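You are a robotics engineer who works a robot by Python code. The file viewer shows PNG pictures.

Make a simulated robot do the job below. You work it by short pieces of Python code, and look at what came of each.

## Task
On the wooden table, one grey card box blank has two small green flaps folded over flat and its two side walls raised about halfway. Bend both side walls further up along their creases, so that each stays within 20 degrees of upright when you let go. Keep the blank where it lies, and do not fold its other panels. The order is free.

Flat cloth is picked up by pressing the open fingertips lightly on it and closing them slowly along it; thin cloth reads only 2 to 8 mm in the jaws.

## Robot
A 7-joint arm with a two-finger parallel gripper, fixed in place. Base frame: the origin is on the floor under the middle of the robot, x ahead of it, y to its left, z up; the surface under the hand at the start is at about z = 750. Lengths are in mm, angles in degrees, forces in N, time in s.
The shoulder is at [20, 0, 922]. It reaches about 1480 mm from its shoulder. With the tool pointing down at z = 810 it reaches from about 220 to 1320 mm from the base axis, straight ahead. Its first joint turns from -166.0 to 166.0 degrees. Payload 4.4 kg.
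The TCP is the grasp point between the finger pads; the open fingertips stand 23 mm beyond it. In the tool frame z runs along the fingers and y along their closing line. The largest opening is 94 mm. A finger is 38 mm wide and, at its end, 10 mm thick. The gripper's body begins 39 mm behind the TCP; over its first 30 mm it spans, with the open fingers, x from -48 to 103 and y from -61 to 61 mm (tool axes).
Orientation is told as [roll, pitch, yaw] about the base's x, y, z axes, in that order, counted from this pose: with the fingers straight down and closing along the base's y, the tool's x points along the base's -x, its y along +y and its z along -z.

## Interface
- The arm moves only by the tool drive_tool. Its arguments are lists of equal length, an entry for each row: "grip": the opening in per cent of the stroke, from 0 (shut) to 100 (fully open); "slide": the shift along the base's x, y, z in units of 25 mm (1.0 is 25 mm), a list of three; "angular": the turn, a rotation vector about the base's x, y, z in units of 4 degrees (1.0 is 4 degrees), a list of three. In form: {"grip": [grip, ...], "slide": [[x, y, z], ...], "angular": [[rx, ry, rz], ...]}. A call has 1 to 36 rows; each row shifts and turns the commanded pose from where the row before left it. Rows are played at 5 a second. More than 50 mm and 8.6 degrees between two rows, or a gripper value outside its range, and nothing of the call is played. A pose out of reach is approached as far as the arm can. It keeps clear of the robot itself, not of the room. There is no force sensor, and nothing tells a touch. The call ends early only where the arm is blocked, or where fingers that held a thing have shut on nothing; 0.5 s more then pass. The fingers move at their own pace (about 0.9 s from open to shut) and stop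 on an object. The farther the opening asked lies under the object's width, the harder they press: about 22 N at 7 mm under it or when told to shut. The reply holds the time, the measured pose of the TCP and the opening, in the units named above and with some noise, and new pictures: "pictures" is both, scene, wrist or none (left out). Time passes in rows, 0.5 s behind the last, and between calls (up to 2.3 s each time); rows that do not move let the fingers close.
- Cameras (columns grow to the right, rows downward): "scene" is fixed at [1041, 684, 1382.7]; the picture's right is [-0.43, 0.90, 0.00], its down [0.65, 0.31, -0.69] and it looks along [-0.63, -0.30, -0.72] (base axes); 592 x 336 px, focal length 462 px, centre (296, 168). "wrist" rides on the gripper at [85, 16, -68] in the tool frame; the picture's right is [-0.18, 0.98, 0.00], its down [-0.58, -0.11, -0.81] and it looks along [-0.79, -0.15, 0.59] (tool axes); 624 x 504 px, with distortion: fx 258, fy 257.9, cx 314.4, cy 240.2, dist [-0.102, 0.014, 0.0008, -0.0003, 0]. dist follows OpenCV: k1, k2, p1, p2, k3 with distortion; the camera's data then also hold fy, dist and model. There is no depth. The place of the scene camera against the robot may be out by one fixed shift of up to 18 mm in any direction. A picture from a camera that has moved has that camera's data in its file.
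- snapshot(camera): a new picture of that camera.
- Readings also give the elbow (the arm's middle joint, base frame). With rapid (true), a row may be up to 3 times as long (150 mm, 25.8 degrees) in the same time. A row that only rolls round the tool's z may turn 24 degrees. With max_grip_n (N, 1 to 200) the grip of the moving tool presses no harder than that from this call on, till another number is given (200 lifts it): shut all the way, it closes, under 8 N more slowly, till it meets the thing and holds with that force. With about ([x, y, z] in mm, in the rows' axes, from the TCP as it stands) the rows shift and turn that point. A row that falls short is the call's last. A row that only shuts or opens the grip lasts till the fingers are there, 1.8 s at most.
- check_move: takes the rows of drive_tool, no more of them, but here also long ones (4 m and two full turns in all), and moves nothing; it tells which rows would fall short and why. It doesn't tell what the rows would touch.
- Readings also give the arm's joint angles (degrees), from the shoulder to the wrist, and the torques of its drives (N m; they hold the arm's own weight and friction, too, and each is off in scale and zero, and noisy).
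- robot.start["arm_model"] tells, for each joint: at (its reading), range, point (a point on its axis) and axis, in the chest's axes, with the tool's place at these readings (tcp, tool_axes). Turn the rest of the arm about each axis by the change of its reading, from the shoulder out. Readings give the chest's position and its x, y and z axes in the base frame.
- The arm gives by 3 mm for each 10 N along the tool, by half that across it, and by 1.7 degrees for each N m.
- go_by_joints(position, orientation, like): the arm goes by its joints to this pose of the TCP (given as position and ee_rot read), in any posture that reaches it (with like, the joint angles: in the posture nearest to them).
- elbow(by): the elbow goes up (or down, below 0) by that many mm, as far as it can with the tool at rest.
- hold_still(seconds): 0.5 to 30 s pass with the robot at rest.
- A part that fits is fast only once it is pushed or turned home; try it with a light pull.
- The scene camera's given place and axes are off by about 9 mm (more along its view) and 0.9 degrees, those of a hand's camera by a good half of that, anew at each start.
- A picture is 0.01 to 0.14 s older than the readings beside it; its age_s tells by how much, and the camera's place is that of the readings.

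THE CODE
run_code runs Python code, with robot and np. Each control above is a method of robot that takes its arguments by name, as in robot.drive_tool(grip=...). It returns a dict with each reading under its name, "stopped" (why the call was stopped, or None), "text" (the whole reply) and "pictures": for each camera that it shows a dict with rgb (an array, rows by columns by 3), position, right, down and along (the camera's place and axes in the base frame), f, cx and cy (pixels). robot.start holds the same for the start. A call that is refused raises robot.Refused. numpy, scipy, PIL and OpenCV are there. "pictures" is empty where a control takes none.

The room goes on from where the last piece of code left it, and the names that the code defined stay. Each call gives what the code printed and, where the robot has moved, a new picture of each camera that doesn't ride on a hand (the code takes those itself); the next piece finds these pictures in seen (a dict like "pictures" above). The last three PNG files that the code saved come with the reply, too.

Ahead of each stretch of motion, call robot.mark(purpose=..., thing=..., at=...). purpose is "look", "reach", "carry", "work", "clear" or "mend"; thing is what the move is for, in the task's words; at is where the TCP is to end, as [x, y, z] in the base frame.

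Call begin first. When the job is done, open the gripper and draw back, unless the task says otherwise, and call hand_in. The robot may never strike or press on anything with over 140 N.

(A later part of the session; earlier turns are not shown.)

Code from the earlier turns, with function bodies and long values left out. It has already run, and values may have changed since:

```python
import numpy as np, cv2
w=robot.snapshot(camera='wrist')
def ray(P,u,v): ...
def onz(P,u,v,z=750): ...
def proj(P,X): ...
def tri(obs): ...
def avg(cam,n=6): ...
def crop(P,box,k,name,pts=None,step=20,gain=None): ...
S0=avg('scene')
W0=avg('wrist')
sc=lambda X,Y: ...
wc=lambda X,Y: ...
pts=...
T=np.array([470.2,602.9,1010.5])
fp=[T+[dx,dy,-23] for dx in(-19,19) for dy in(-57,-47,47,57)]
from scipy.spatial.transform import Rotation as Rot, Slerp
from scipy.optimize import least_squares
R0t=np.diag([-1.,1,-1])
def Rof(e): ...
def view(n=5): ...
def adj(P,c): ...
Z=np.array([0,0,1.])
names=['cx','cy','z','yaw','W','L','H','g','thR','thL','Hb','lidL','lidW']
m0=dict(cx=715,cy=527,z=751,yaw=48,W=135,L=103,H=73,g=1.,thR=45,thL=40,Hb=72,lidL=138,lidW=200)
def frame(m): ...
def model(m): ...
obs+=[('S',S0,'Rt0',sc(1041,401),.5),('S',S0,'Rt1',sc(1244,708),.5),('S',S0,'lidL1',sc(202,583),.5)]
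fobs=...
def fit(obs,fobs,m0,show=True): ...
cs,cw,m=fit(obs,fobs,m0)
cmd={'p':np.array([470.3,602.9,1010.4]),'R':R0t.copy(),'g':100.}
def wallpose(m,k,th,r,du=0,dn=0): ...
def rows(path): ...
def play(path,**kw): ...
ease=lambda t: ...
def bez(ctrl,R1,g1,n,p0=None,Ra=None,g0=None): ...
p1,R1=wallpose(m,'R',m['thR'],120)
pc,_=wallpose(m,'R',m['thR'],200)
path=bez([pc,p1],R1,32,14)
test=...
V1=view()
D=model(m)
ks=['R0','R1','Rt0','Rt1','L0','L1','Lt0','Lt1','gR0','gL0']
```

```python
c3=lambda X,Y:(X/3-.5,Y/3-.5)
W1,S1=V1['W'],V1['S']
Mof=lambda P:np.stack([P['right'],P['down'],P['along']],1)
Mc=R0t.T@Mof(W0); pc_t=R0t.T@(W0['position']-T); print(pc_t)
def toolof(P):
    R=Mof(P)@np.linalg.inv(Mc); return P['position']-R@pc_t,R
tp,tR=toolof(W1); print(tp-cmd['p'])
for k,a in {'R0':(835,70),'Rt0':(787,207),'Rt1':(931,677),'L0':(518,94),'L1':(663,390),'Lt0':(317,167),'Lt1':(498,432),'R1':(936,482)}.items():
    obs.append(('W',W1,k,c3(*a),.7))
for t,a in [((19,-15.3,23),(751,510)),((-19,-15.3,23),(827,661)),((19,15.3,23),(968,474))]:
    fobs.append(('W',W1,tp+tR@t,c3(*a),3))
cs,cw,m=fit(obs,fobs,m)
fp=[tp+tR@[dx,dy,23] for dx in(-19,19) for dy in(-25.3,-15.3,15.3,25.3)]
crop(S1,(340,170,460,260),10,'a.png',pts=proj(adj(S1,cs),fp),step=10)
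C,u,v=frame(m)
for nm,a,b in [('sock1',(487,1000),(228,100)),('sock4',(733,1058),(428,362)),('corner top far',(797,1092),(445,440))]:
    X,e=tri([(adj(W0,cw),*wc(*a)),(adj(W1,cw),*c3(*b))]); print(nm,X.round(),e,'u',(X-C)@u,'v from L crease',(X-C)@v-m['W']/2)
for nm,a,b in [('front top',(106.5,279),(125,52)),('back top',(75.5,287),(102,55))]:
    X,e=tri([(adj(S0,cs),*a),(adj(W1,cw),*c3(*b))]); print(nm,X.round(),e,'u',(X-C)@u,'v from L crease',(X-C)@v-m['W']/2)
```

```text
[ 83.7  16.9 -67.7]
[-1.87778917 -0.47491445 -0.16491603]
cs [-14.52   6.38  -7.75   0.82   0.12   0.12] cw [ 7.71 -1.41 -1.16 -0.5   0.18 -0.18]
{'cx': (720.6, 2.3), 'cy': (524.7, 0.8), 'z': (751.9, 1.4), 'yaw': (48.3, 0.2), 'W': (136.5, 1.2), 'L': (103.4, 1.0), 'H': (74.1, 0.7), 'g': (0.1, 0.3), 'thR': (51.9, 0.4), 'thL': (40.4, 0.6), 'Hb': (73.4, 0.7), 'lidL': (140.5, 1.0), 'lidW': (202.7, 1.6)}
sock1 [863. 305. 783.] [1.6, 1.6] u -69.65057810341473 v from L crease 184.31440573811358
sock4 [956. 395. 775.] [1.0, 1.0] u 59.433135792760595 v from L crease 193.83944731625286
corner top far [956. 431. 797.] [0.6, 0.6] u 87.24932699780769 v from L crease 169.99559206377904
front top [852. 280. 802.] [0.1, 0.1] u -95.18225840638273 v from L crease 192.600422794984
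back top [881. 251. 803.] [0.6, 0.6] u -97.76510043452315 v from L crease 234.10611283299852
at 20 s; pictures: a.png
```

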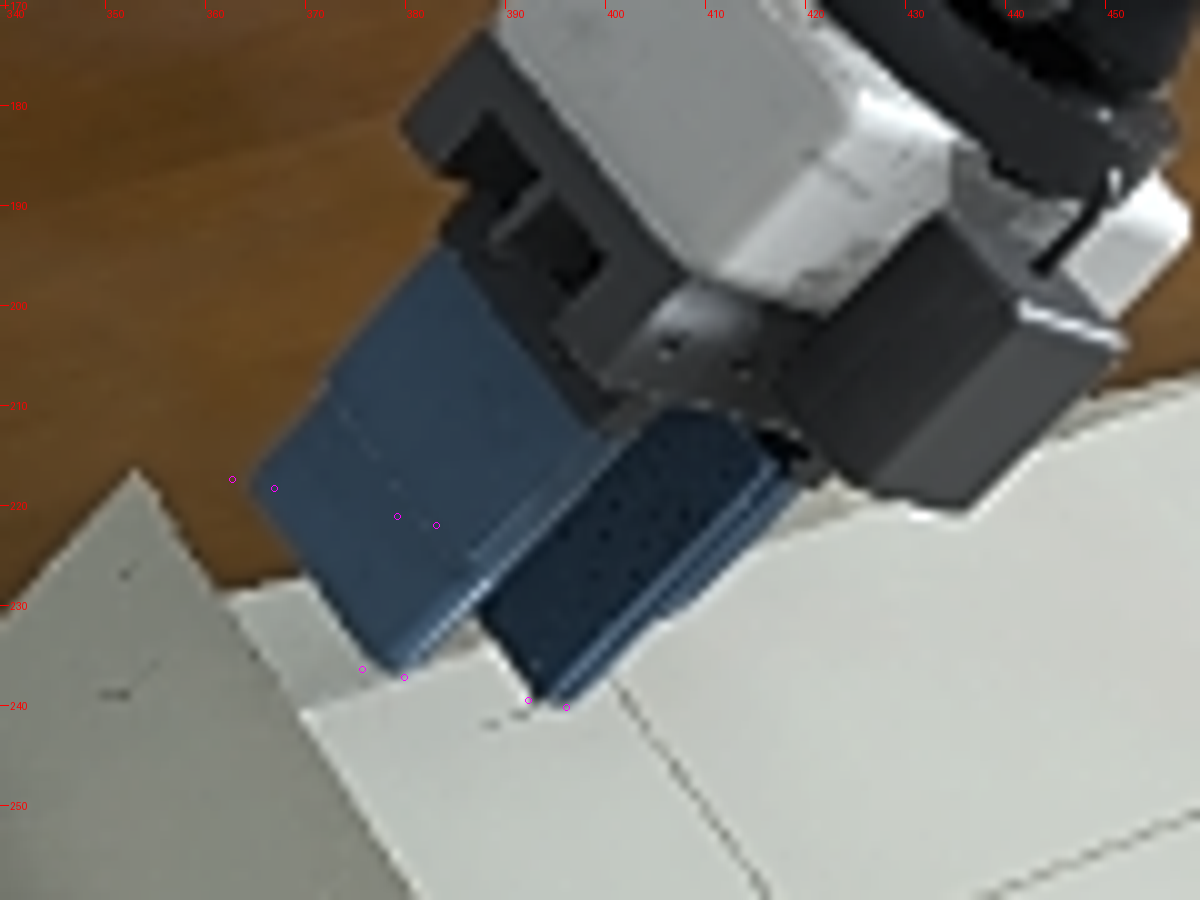

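```python
p2,R2=wallpose(m,'R',m['thR'],66)
robot.mark(purpose='reach',thing='first side wall of the box blank',at=p2.round(0).tolist())
path=bez([p2],R2,20,6)+[(p2,R2,0)]
r=play(path,max_grip_n=8)
def show(V,m,ks=['R0','R1','Rt0','Rt1','L0','L1','Lt0','Lt1','gR0','gL0','lidR0','lidL0','lidR1','lidL1']):
    D=model(m)
    crop(V['W'],(0,0,624,330),3,'a.png',pts=proj(adj(V['W'],cw),[D[k] for k in ks[:10]]))
    crop(V['S'],(180,150,450,336),6,'b.png',pts=proj(adj(V['S'],cs),[D[k] for k in ks]))
V2=view(3); show(V2,m)
```

```text
time_s: 26.9
position: [638.7, 596.7, 804.1]
ee_rot: [-38.2, -0.1, 48.3]
finger_gap: 0.5
joint angles: [-51.3, 25.3, 25.3, 91.6, -50.6, 52.9, 39.9]
joint torques: [-0.74, -66.51, -40.59, -16.06, -0.42, 0.74, -0.05]
elbow: [294.8, 338.2, 1403.6]
joints allow a turn about the tool's z of: [130.0, -210.0]
chest position: [1.4, 0.7, 923.8]
chest axes: [[1.0, 0.0, 0.0], [0.0, 1.0, 0.0], [0.0, 0.0, 1.0]]
stopped None err [-0.5 -0.5  0.3] [ 0.  -0.1 -0. ]
at 27 s; pictures: scene, a.png, b.png
```

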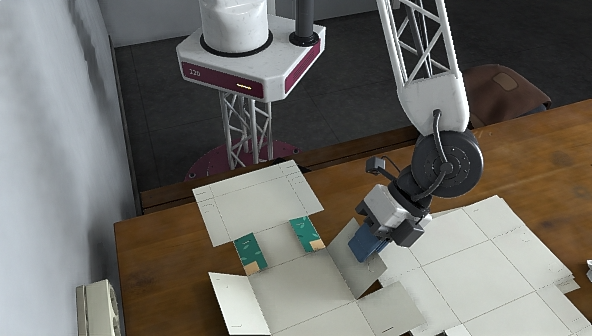

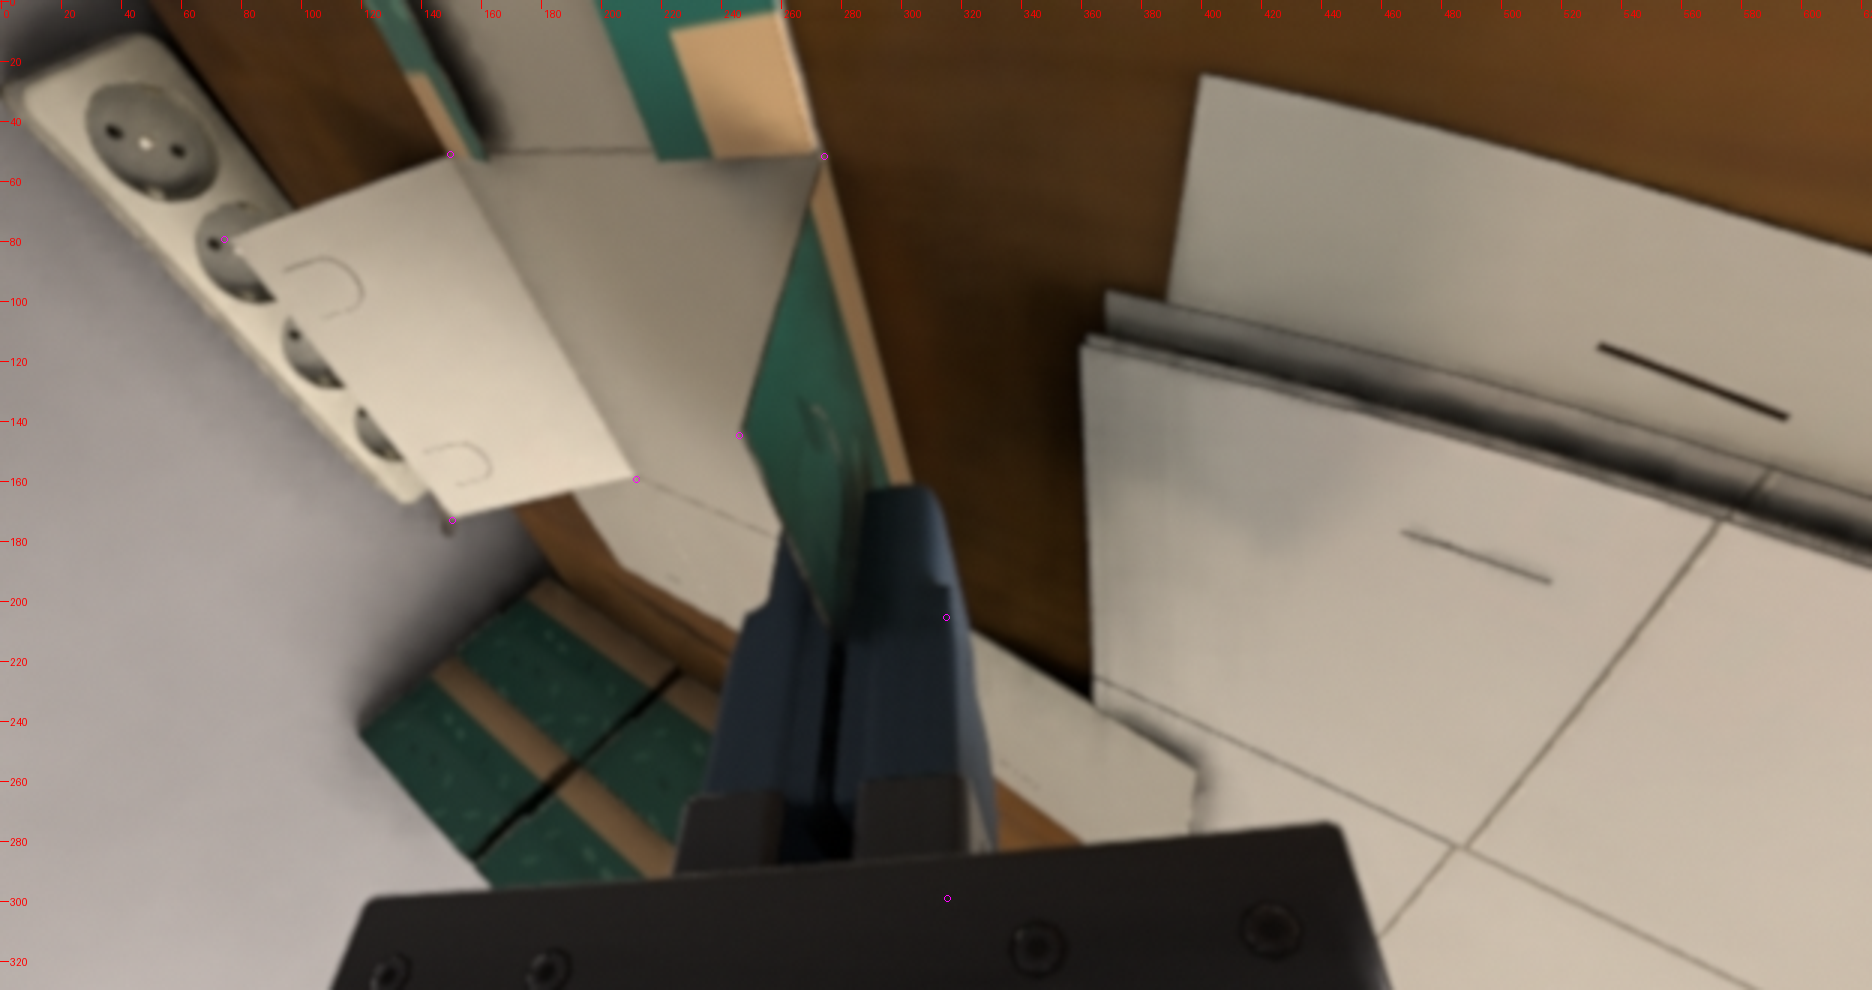

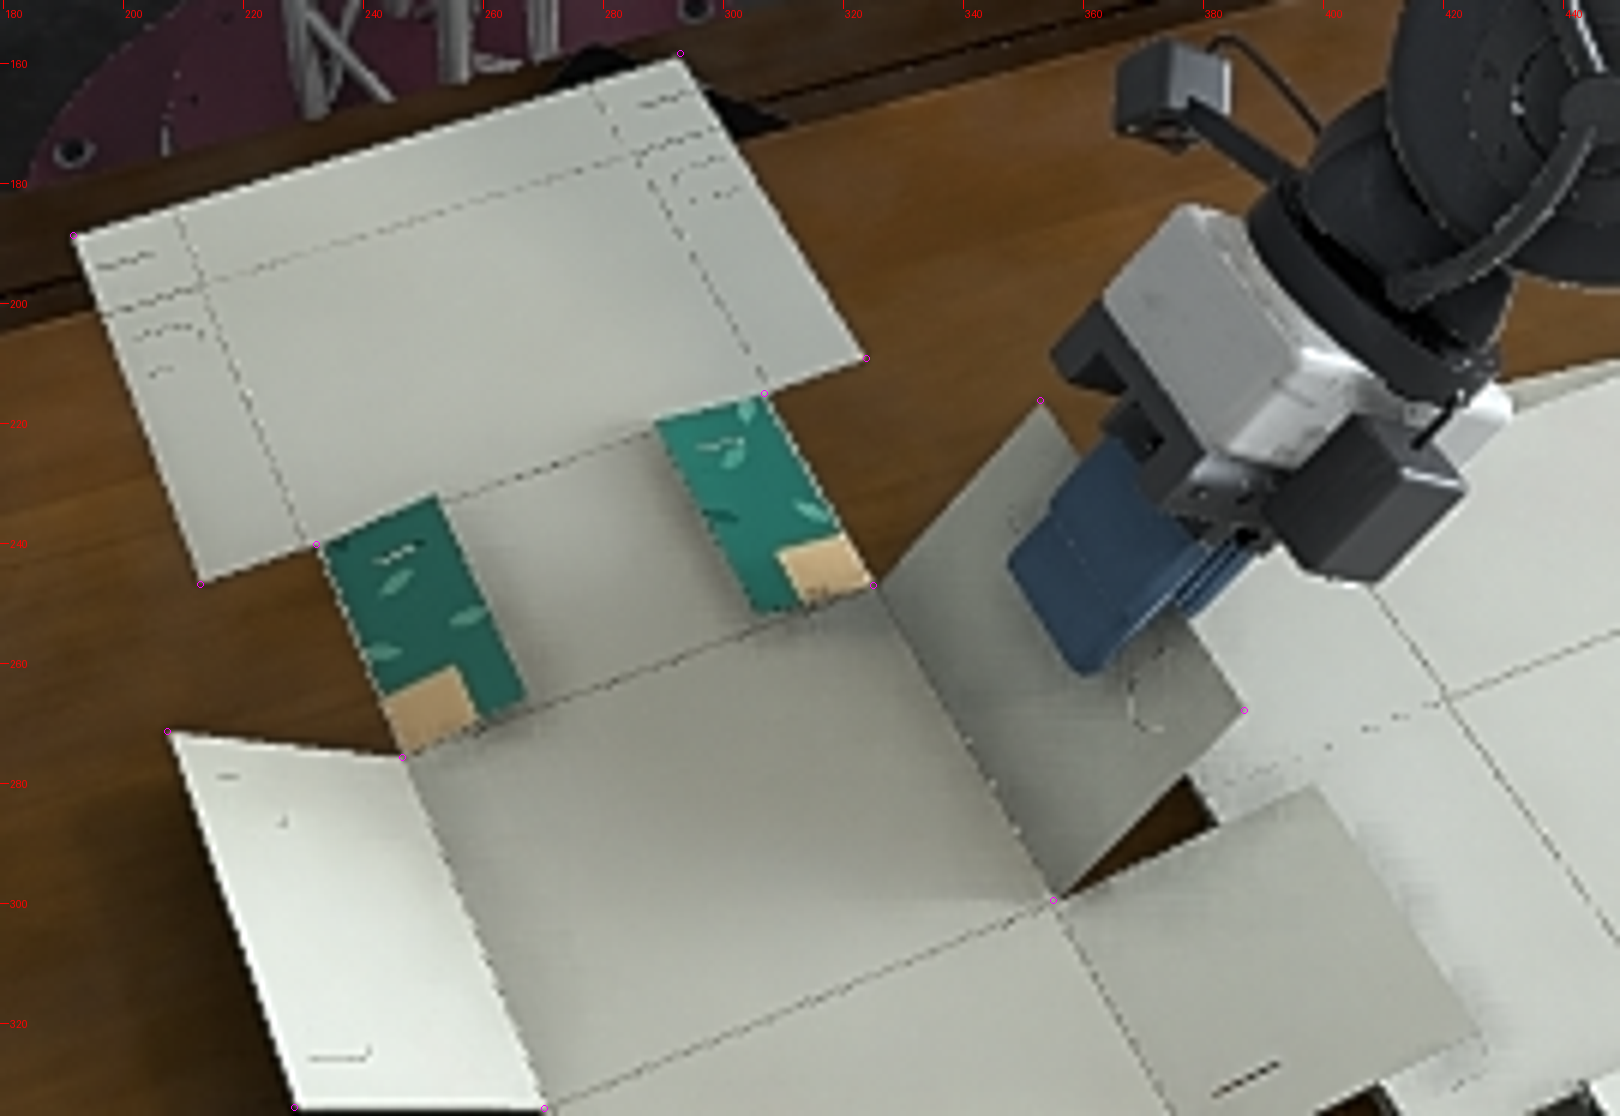

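```python
def arc(m,k,a0,a1,r,n,g0=0,g1=0):
    return [(*wallpose(m,k,a0+(a1-a0)*ease(i/n),r),g0+(g1-g0)*i/n) for i in range(1,n+1)]
path=arc(m,'R',m['thR'],120,66,16)
robot.mark(purpose='work',thing='first side wall of the box blank',at=path[-1][0].round(0).tolist())
r=play(path)
V3=view(2); show(V3,dict(m,thR=120))
```

```text
time_s: 30.4
position: [697.2, 548.9, 810.5]
ee_rot: [29.9, -0.1, 48.1]
finger_gap: 0.5
joint angles: [-33.4, 27.7, 21.6, 90.2, 36.1, 54.8, -39.8]
joint torques: [0.13, -68.83, -40.97, -16.51, 0.48, 0.45, -0.1]
elbow: [392.9, 244.4, 1402.6]
joints allow a turn about the tool's z of: [210.0, -130.0]
chest position: [1.4, 0.7, 923.8]
chest axes: [[1.0, 0.0, 0.0], [0.0, 1.0, 0.0], [0.0, 0.0, 1.0]]
stopped None err [3.  0.8 1.5] [ 0.  -0.1 -0.2]
at 30 s; pictures: scene, a.png, b.png
```

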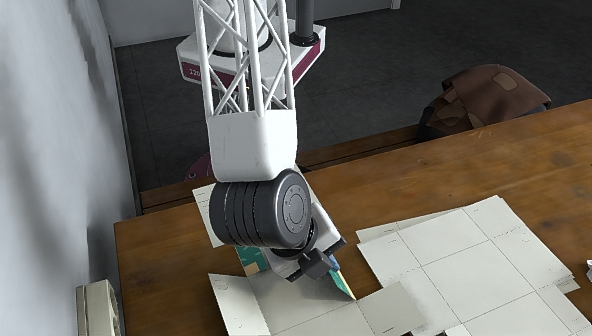

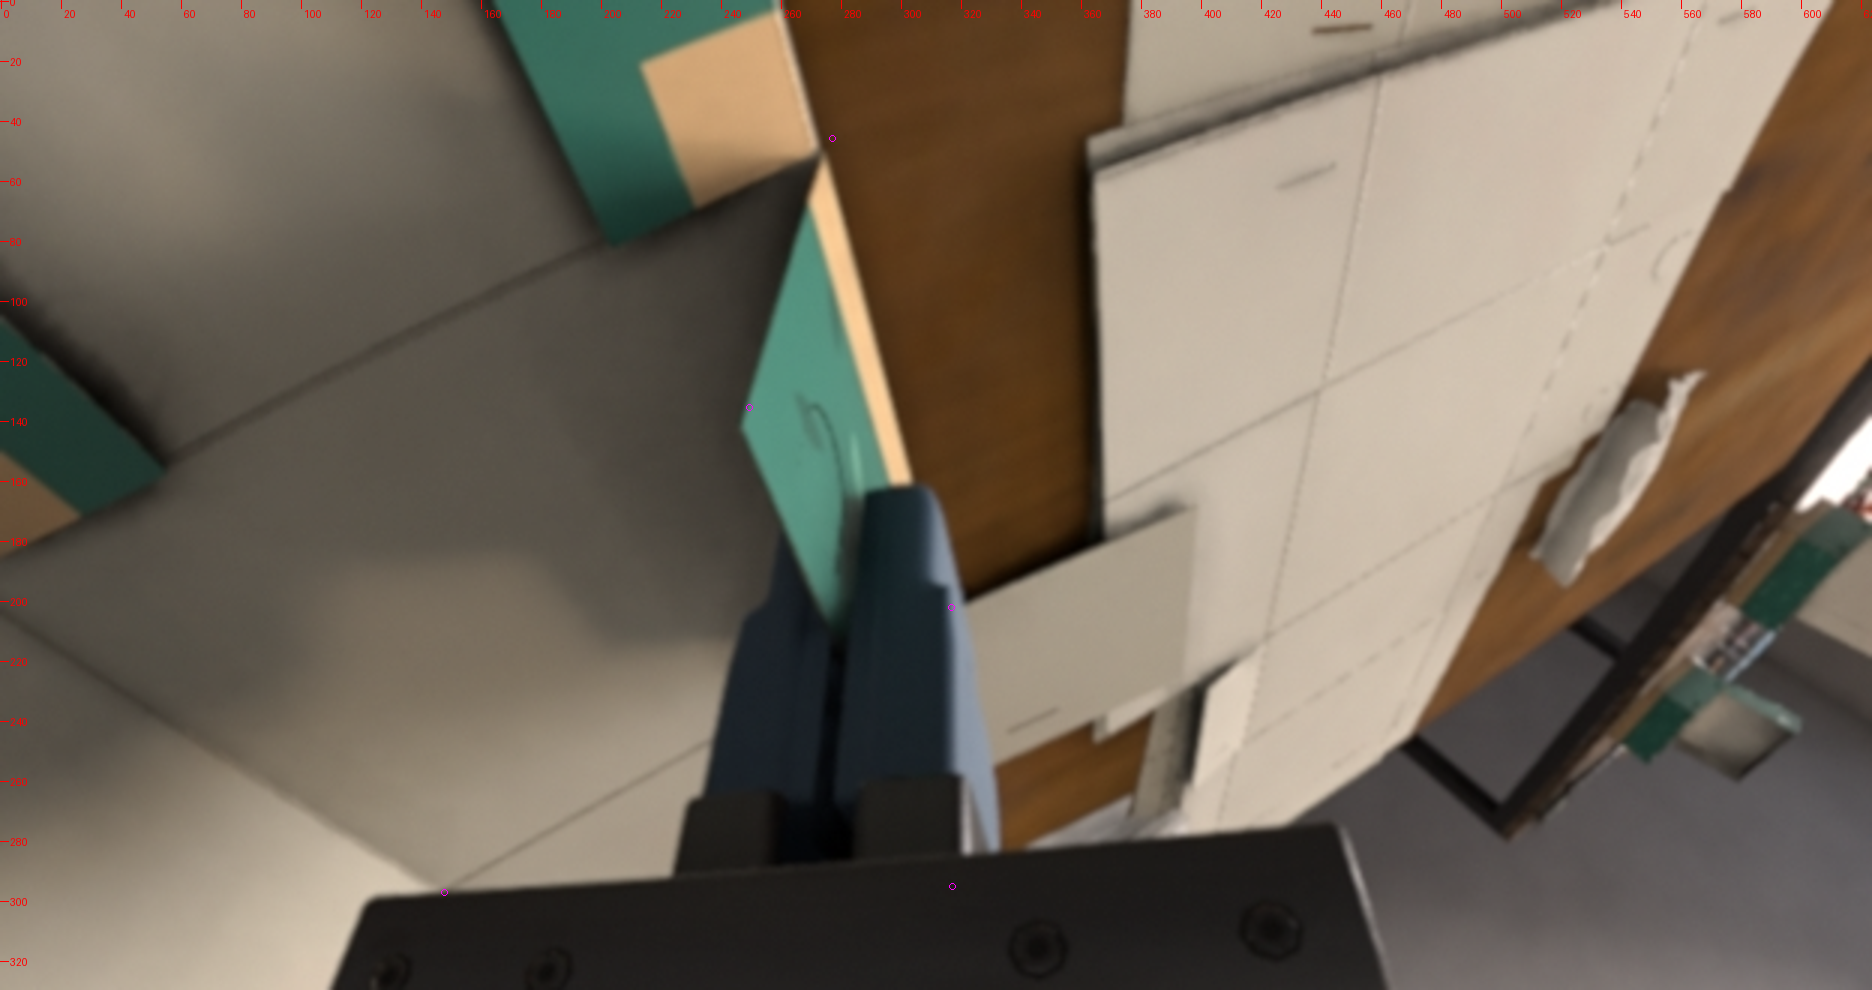

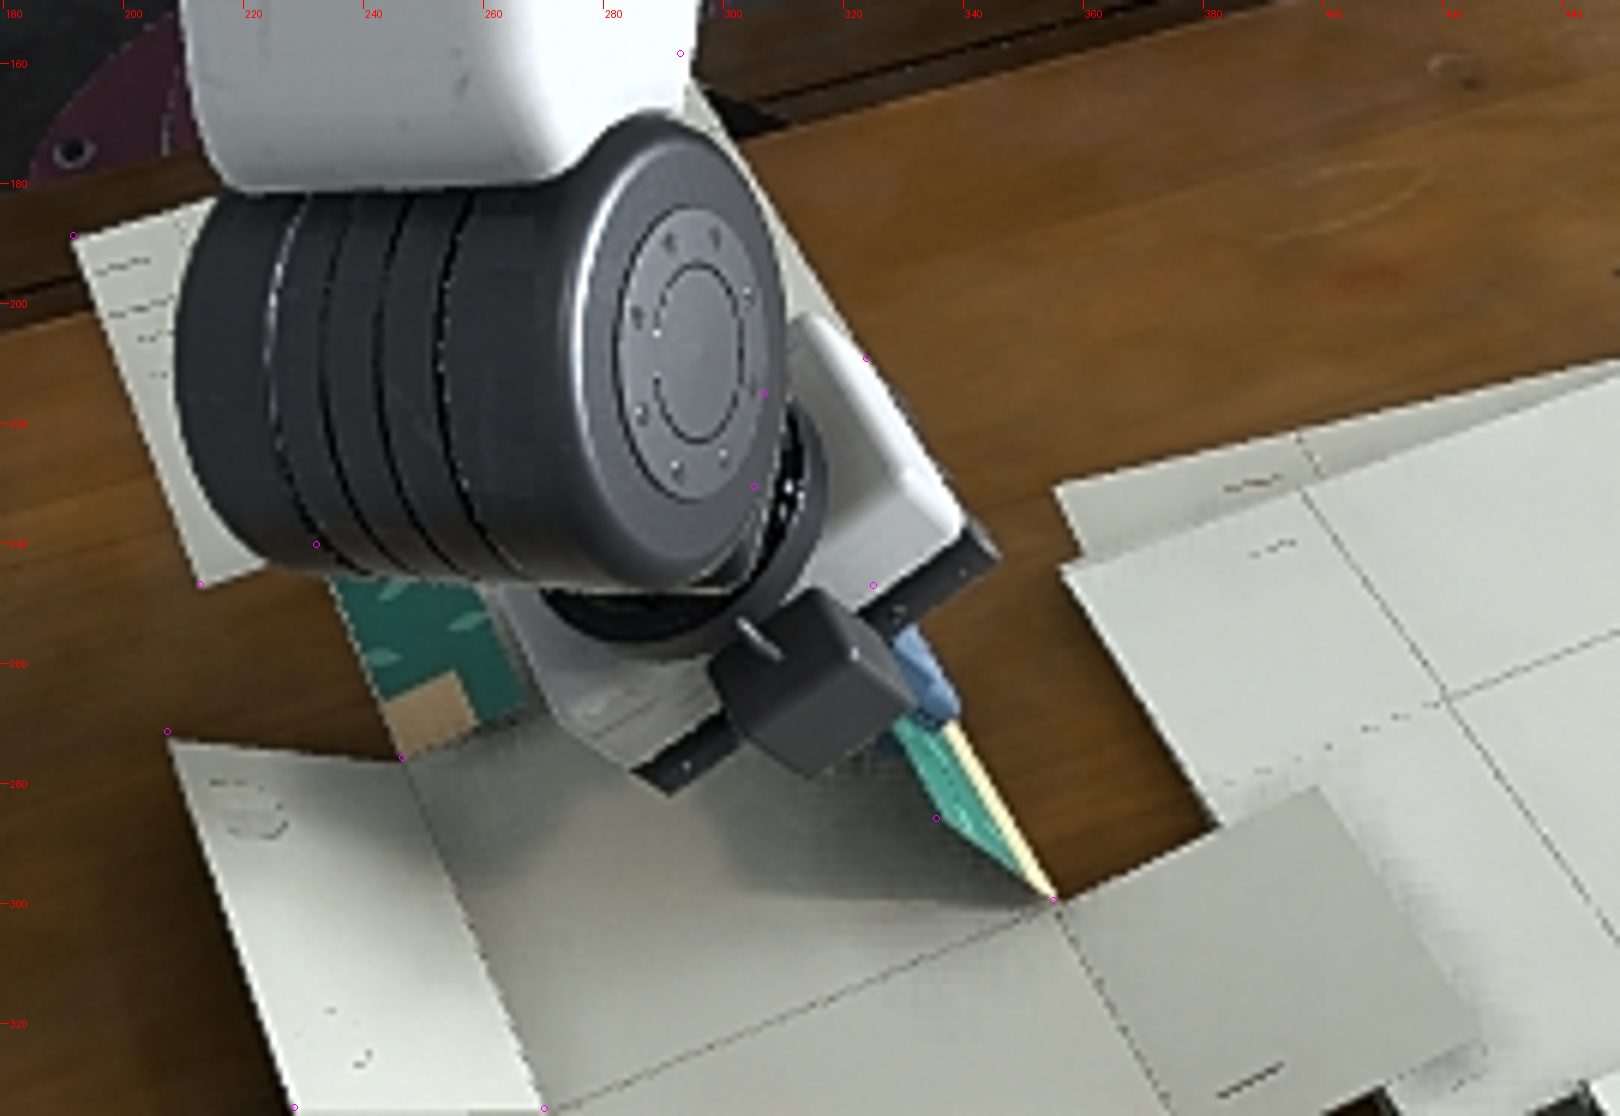

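```python
ang=[118,113,107,101,96,93,92]; gs=[0,0,0,10,25,40,50]
path=[(*wallpose(m,'R',a,66),g) for a,g in zip(ang,gs)]
robot.mark(purpose='clear',thing='first side wall of the box blank',at=path[-1][0].round(0).tolist())
r=play(path)
V4=view(3); show(V4,dict(m,thR=90))
```

```text
time_s: 32.2
position: [670.3, 566.1, 818.6]
ee_rot: [2.1, 0.0, 48.2]
finger_gap: 47.2
joint angles: [-40.6, 24.8, 20.7, 93.3, 3.1, 41.6, -9.9]
joint torques: [-1.39, -65.52, -40.22, -17.17, 0.22, 0.1, 0.06]
elbow: [336.7, 271.4, 1433.2]
joints allow a turn about the tool's z of: [180.0, -160.0]
chest position: [1.4, 0.7, 923.8]
chest axes: [[1.0, 0.0001, 0.0], [-0.0001, 1.0, 0.0], [0.0, 0.0, 1.0]]
stopped None err [-1.  -2.4  0.8] [ 0.1  0.1 -0.1]
at 32 s; pictures: scene, a.png, b.png
```

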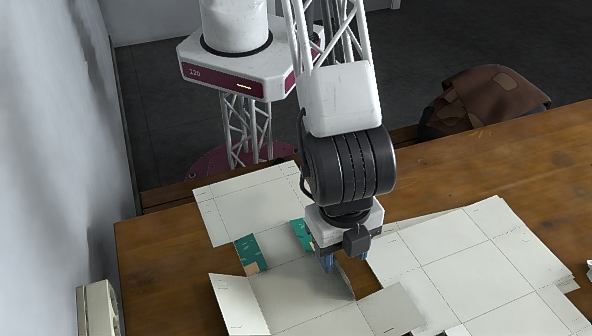

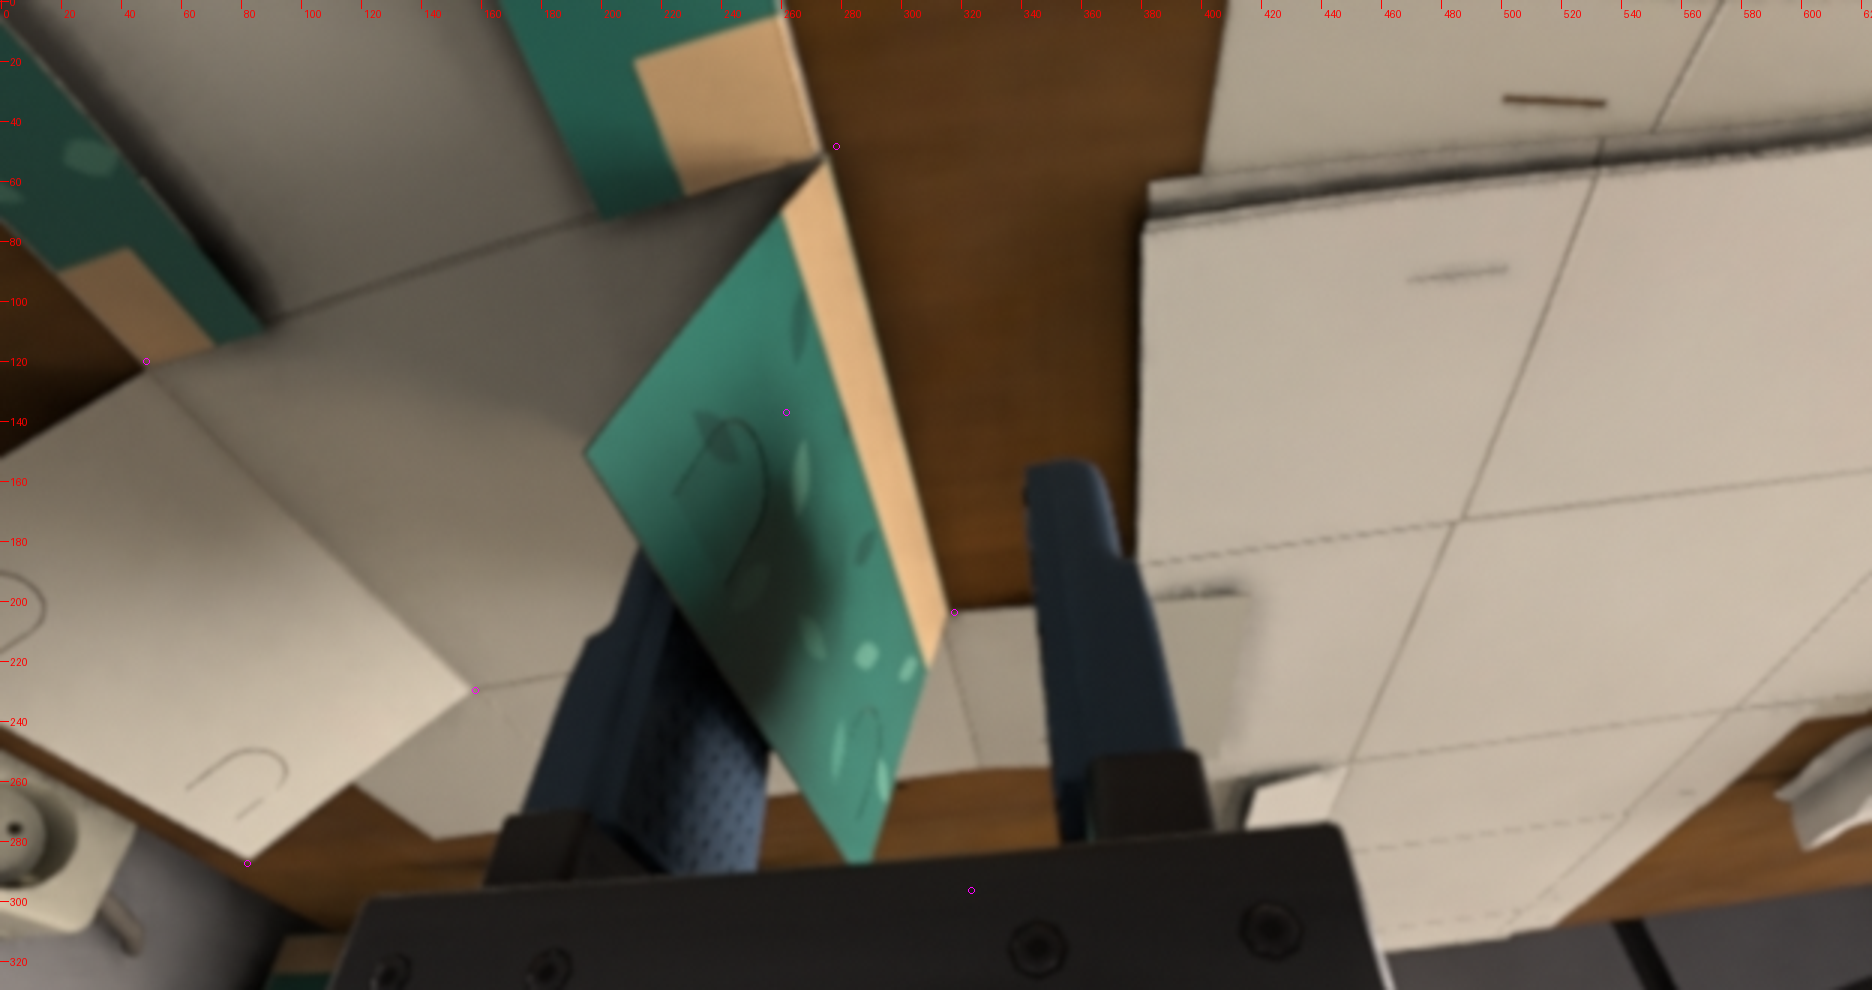

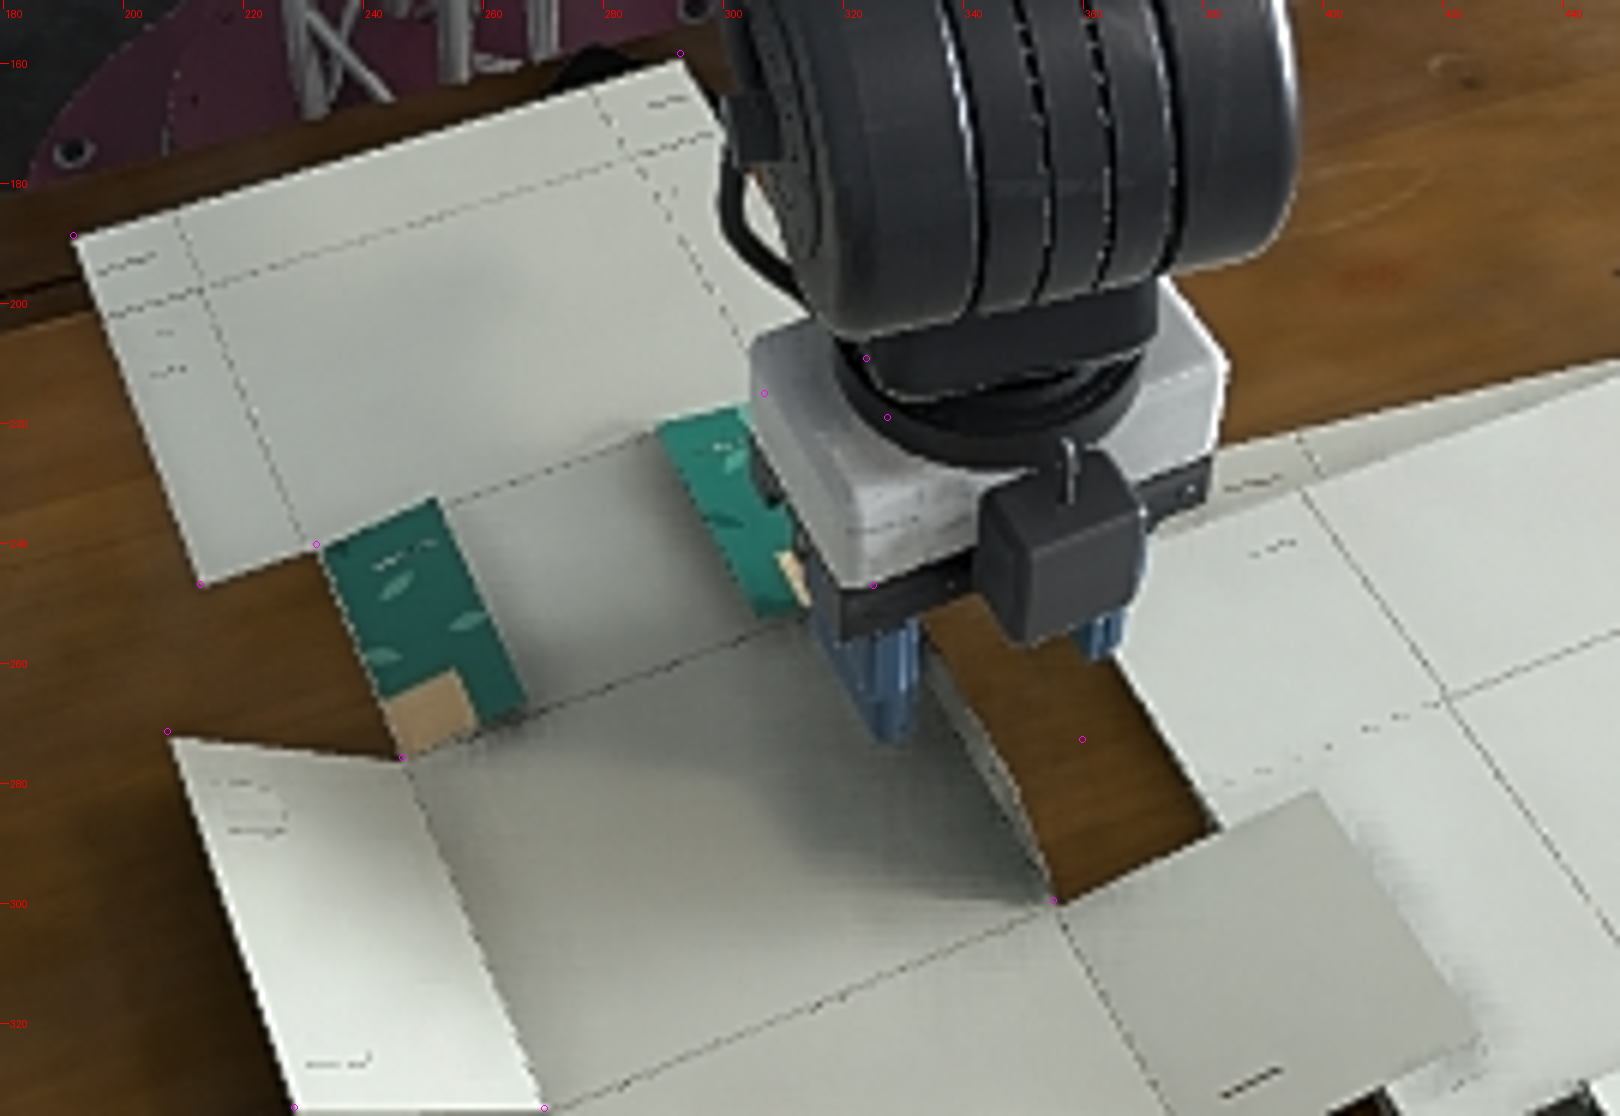

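```python
def refit(ob,m,free):
    def res(x):
        mm=dict(m,**dict(zip(free,x))); D=model(mm)
        return np.concatenate([proj(adj(P,cs if c=='S' else cw),D[k])[0]-uv for c,P,k,uv in ob])
    o=least_squares(res,[m[k] for k in free]); print(dict(zip(free,o.x.round(1).tolist())),'res',o.fun.round(1)); return dict(m,**dict(zip(free,o.x)))
W4=V4['W']
ob=[('W',W4,k,c3(*a)) for k,a in {'R0':(826,153),'R1':(948,612),'L0':(146,368),'L1':(473,690),'Rt0':(584,455),'Lt1':(249,859)}.items()]
m4=refit(ob,m,['cx','cy','yaw','thR','thL'])
ob=[('S',V4['S'],k,sc(*a)) for k,a in {'R1':(1055,905),'L0':(404,762),'Lt0':(168,736),'lidL0':(74,240),'lidR0':(682,59),'lidL1':(202,587)}.items()]
m4s=refit(ob,m,['cx','cy','yaw','thL'])
Sa=adj(S0,cs); C,u,v=frame(m); hL=C+v*m['W']/2
for p,z in [((114,223),750),((124,335),750),((114.5,47),0),((141,213),0),((108.5,35),70),((135,213),70)]:
    X=onz(Sa,*p,z); print(p,X.round(),((X-hL)@u).round(),((X-hL)@v).round())
for nm,o in [('back top',[(Sa,75.5,287),(adj(W1,cw),*c3(102,55))]),('sock1',[(adj(W0,cw),*wc(487,1000)),(adj(W1,cw),*c3(222,101)),(adj(V2['W'],cw),*c3(146,142))])]:
    X,e=tri(o); print(nm,X.round(),e,((X-hL)@u).round(),((X-hL)@v).round())
V4b=view(3); show(V4b,m4)
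```

```text
{'cx': 722.4, 'cy': 524.3, 'yaw': 48.5, 'thR': 104.9, 'thL': 38.2} res [ 0.1  0.5  0.5  1.1 -0.2  0.5  0.3  1.4 -0.1 -1.1 -0.8  0.1]
{'cx': 721.7, 'cy': 525.6, 'yaw': 48.3, 'thL': 40.5} res [ 0.2  0.2 -0.1 -0.   0.   0.   0.  -0.3 -0.  -0.4 -0.1  0.2]
(114, 223) [742. 181. 750.] -242.0 176.0
(124, 335) [894. 329. 750.] -30.0 191.0
(114.5, 47) [ -626. -1251.     0.] -2221.0 108.0
(141, 213) [ 288. -341.    0.] -934.0 185.0
(108.5, 35) [ -627. -1270.    70.] -2236.0 119.0
(135, 213) [ 337. -310.   70.] -879.0 200.0
back top [881. 251. 803.] [0.6, 0.6] -98.0 234.0
sock1 [861. 304. 784.] [2.5, 1.5, 2.3] -71.0 183.0
at 32 s; pictures: a.png, b.png
```

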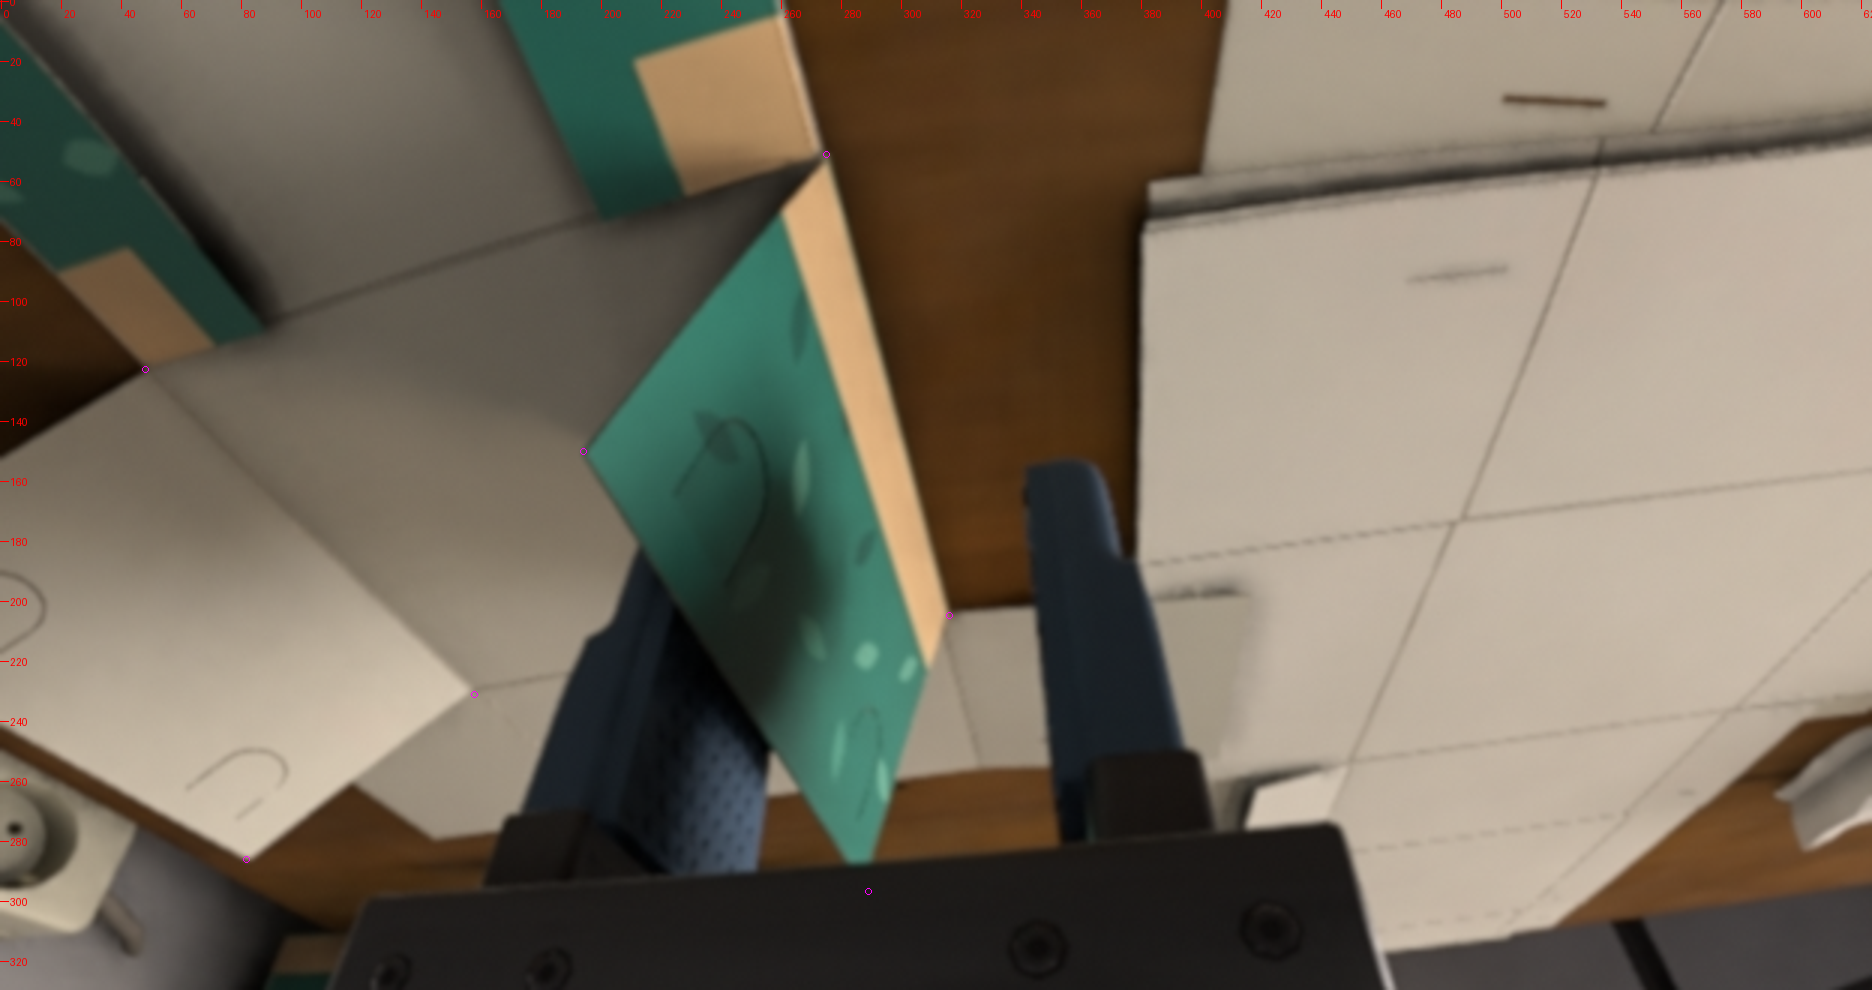

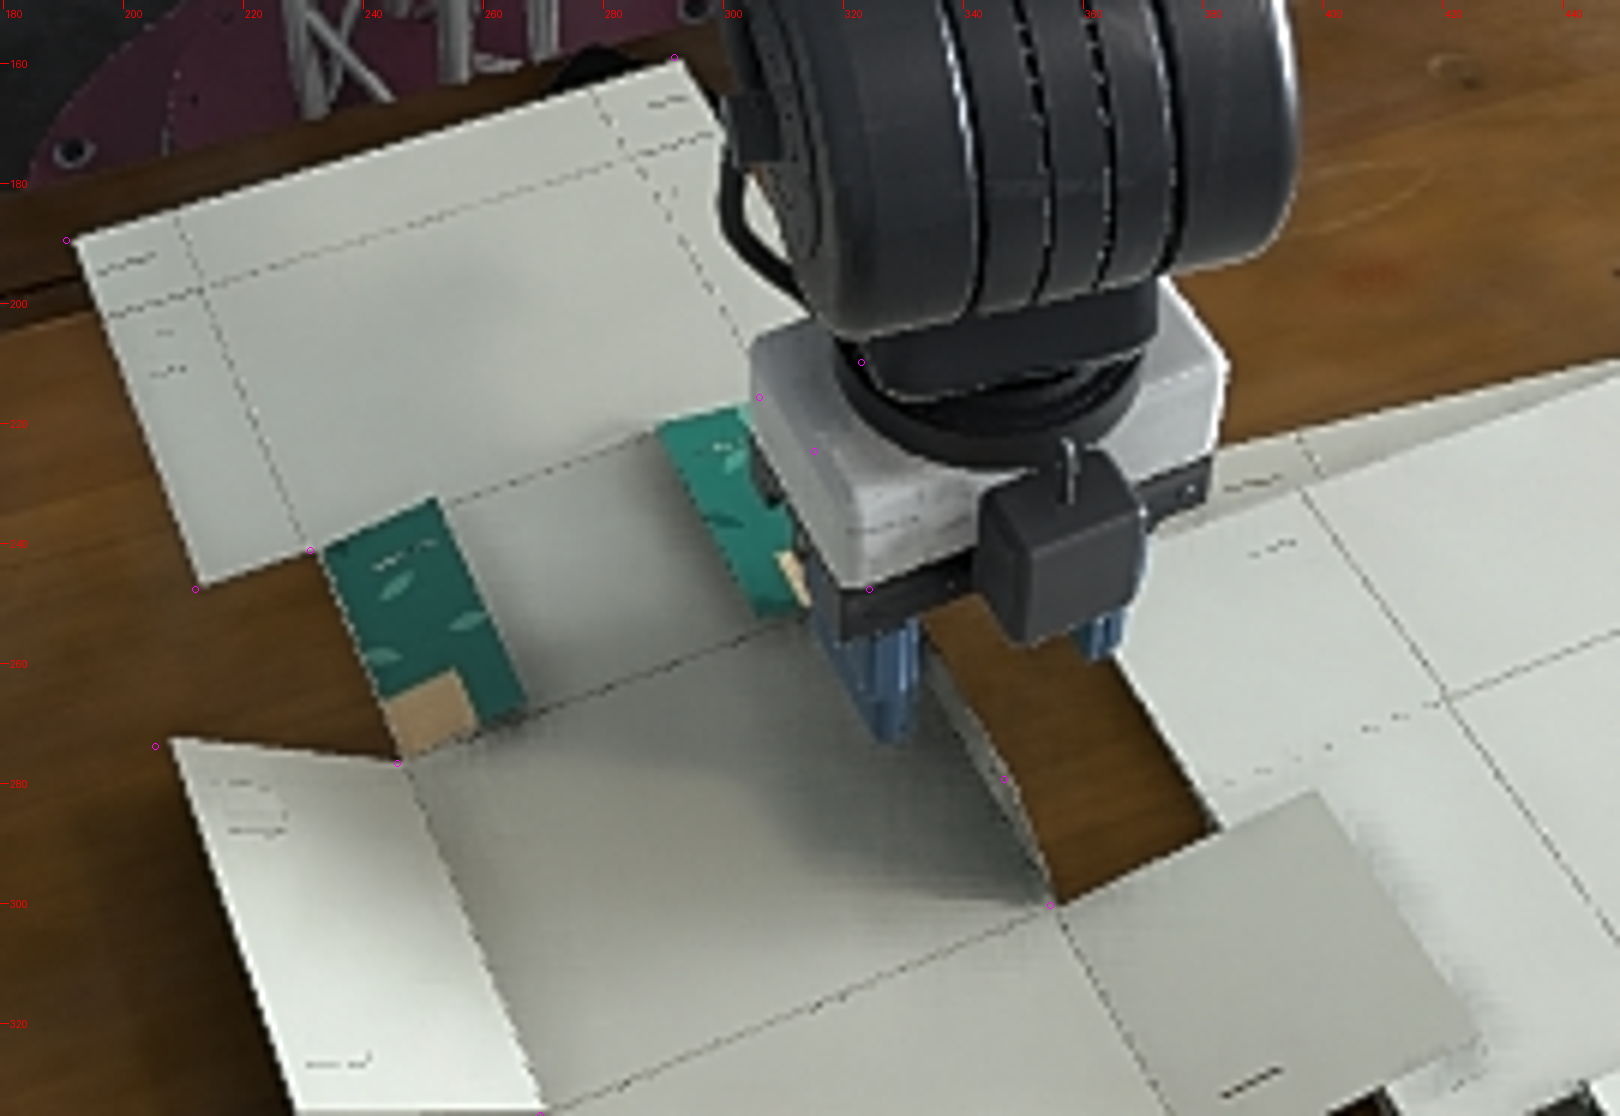

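```python
m5=dict(m,cx=721.9,cy=525.1,yaw=48.35,thR=104.7,thL=40.2)
C,u,v=frame(m5); hL=C+v*m5['W']/2
P2=lambda a,b:hL+v*a+Z*b
TH=55
pg,Rg=wallpose(m5,'L',TH,66)
path=bez([P2(-134,150),P2(-125,165),P2(70,140),P2(88,125),pg],Rg,58,20)
def segd(P,a,b):
    t=np.clip((P-a)@(b-a)/((b-a)@(b-a)),0,1); return np.linalg.norm(P-(a+t[:,None]*(b-a)),axis=1).min()
def clear(path,m):
    D=model(m); f2=lambda X:np.stack([(X-hL)@v,(X-hL)@Z],-1)
    for p,R,g in path:
        h=g*.47
        F=np.array([p+R@[0,s*(h+t),z] for s in(-1,1) for t in(0,5,10) for z in np.arange(-39,24,2)]+[p+R@[0,y,-39] for y in np.arange(-61,62,2)])
        F=f2(F); wr=f2(p-R[:,2]*177)
        print(f2(p).round(),'R %.0f L %.0f table %.0f roomwall %.0f'%(segd(F,f2(D['R0']),f2(D['Rt0'])),segd(F,f2(D['L0']),f2(D['Lt0'])),F[:,1].min(),238-wr[0]-60))
clear(path,m5)
print(robot.check_move(**rows(path))['text'], np.linalg.norm(rows(path)['slide'],axis=1).max()*25)
```

```text
[-135.   69.] R 6 L 112 table 45 roomwall 306
[-135.   77.] R 6 L 115 table 53 roomwall 304
[-134.   89.] R 6 L 120 table 64 roomwall 300
[-132.  103.] R 9 L 126 table 76 roomwall 293
[-127.  116.] R 22 L 131 table 89 roomwall 283
[-118.  128.] R 36 L 132 table 99 roomwall 268
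[-103.  136.] R 49 L 129 table 107 roomwall 246
[-82. 142.] R 54 L 119 table 111 roomwall 218
[-56. 144.] R 63 L 104 table 112 roomwall 185
[-27. 142.] R 78 L 84 table 109 roomwall 149
[  1. 137.] R 96 L 63 table 103 roomwall 114
[ 25. 130.] R 113 L 48 table 95 roomwall 83
[ 43. 121.] R 126 L 38 table 85 roomwall 58
[ 54. 110.] R 133 L 31 table 73 roomwall 41
[58. 98.] R 134 L 21 table 60 roomwall 32
[56. 86.] R 131 L 11 table 47 roomwall 30
[50. 74.] R 125 L 8 table 34 roomwall 31
[44. 64.] R 119 L 8 table 24 roomwall 35
[40. 57.] R 114 L 8 table 16 roomwall 37
[38. 54.] R 113 L 8 table 14 roomwall 39
every row is in reach 28.529979026119157
at 32 s; pictures: scene
```

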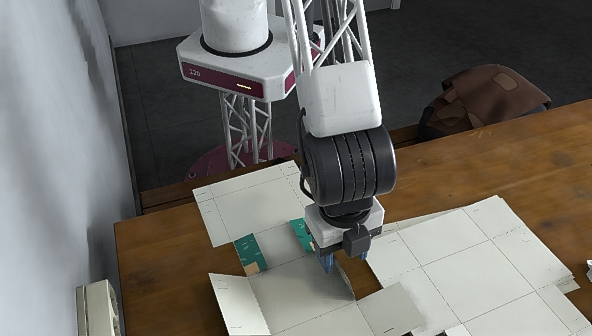

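```python
path=bez([P2(-134,150),P2(-125,155),P2(70,130),P2(88,122),pg],Rg,58,17)
robot.mark(purpose='reach',thing='second side wall of the box blank',at=pg.round(0).tolist())
r=play(path)
V5=view(3); show(V5,m5)
```

```text
time_s: 36.0
position: [801.9, 454.2, 804.9]
ee_rot: [34.8, -0.2, 48.3]
finger_gap: 53.3
joint angles: [-24.3, 32.4, 20.3, 84.4, 35.6, 63.7, -46.2]
joint torques: [-0.17, -73.09, -42.08, -17.12, 0.61, 0.62, 0.07]
elbow: [458.5, 196.0, 1372.7]
joints allow a turn about the tool's z of: [220.0, -120.0]
chest position: [1.4, 0.7, 923.8]
chest axes: [[1.0, 0.0, 0.0], [0.0, 1.0, 0.0], [0.0, 0.0, 1.0]]
stopped None err [ 0.7 -0.4 -1. ] [ 0.  -0.3 -0.1]
at 36 s; pictures: scene, a.png, b.png
```

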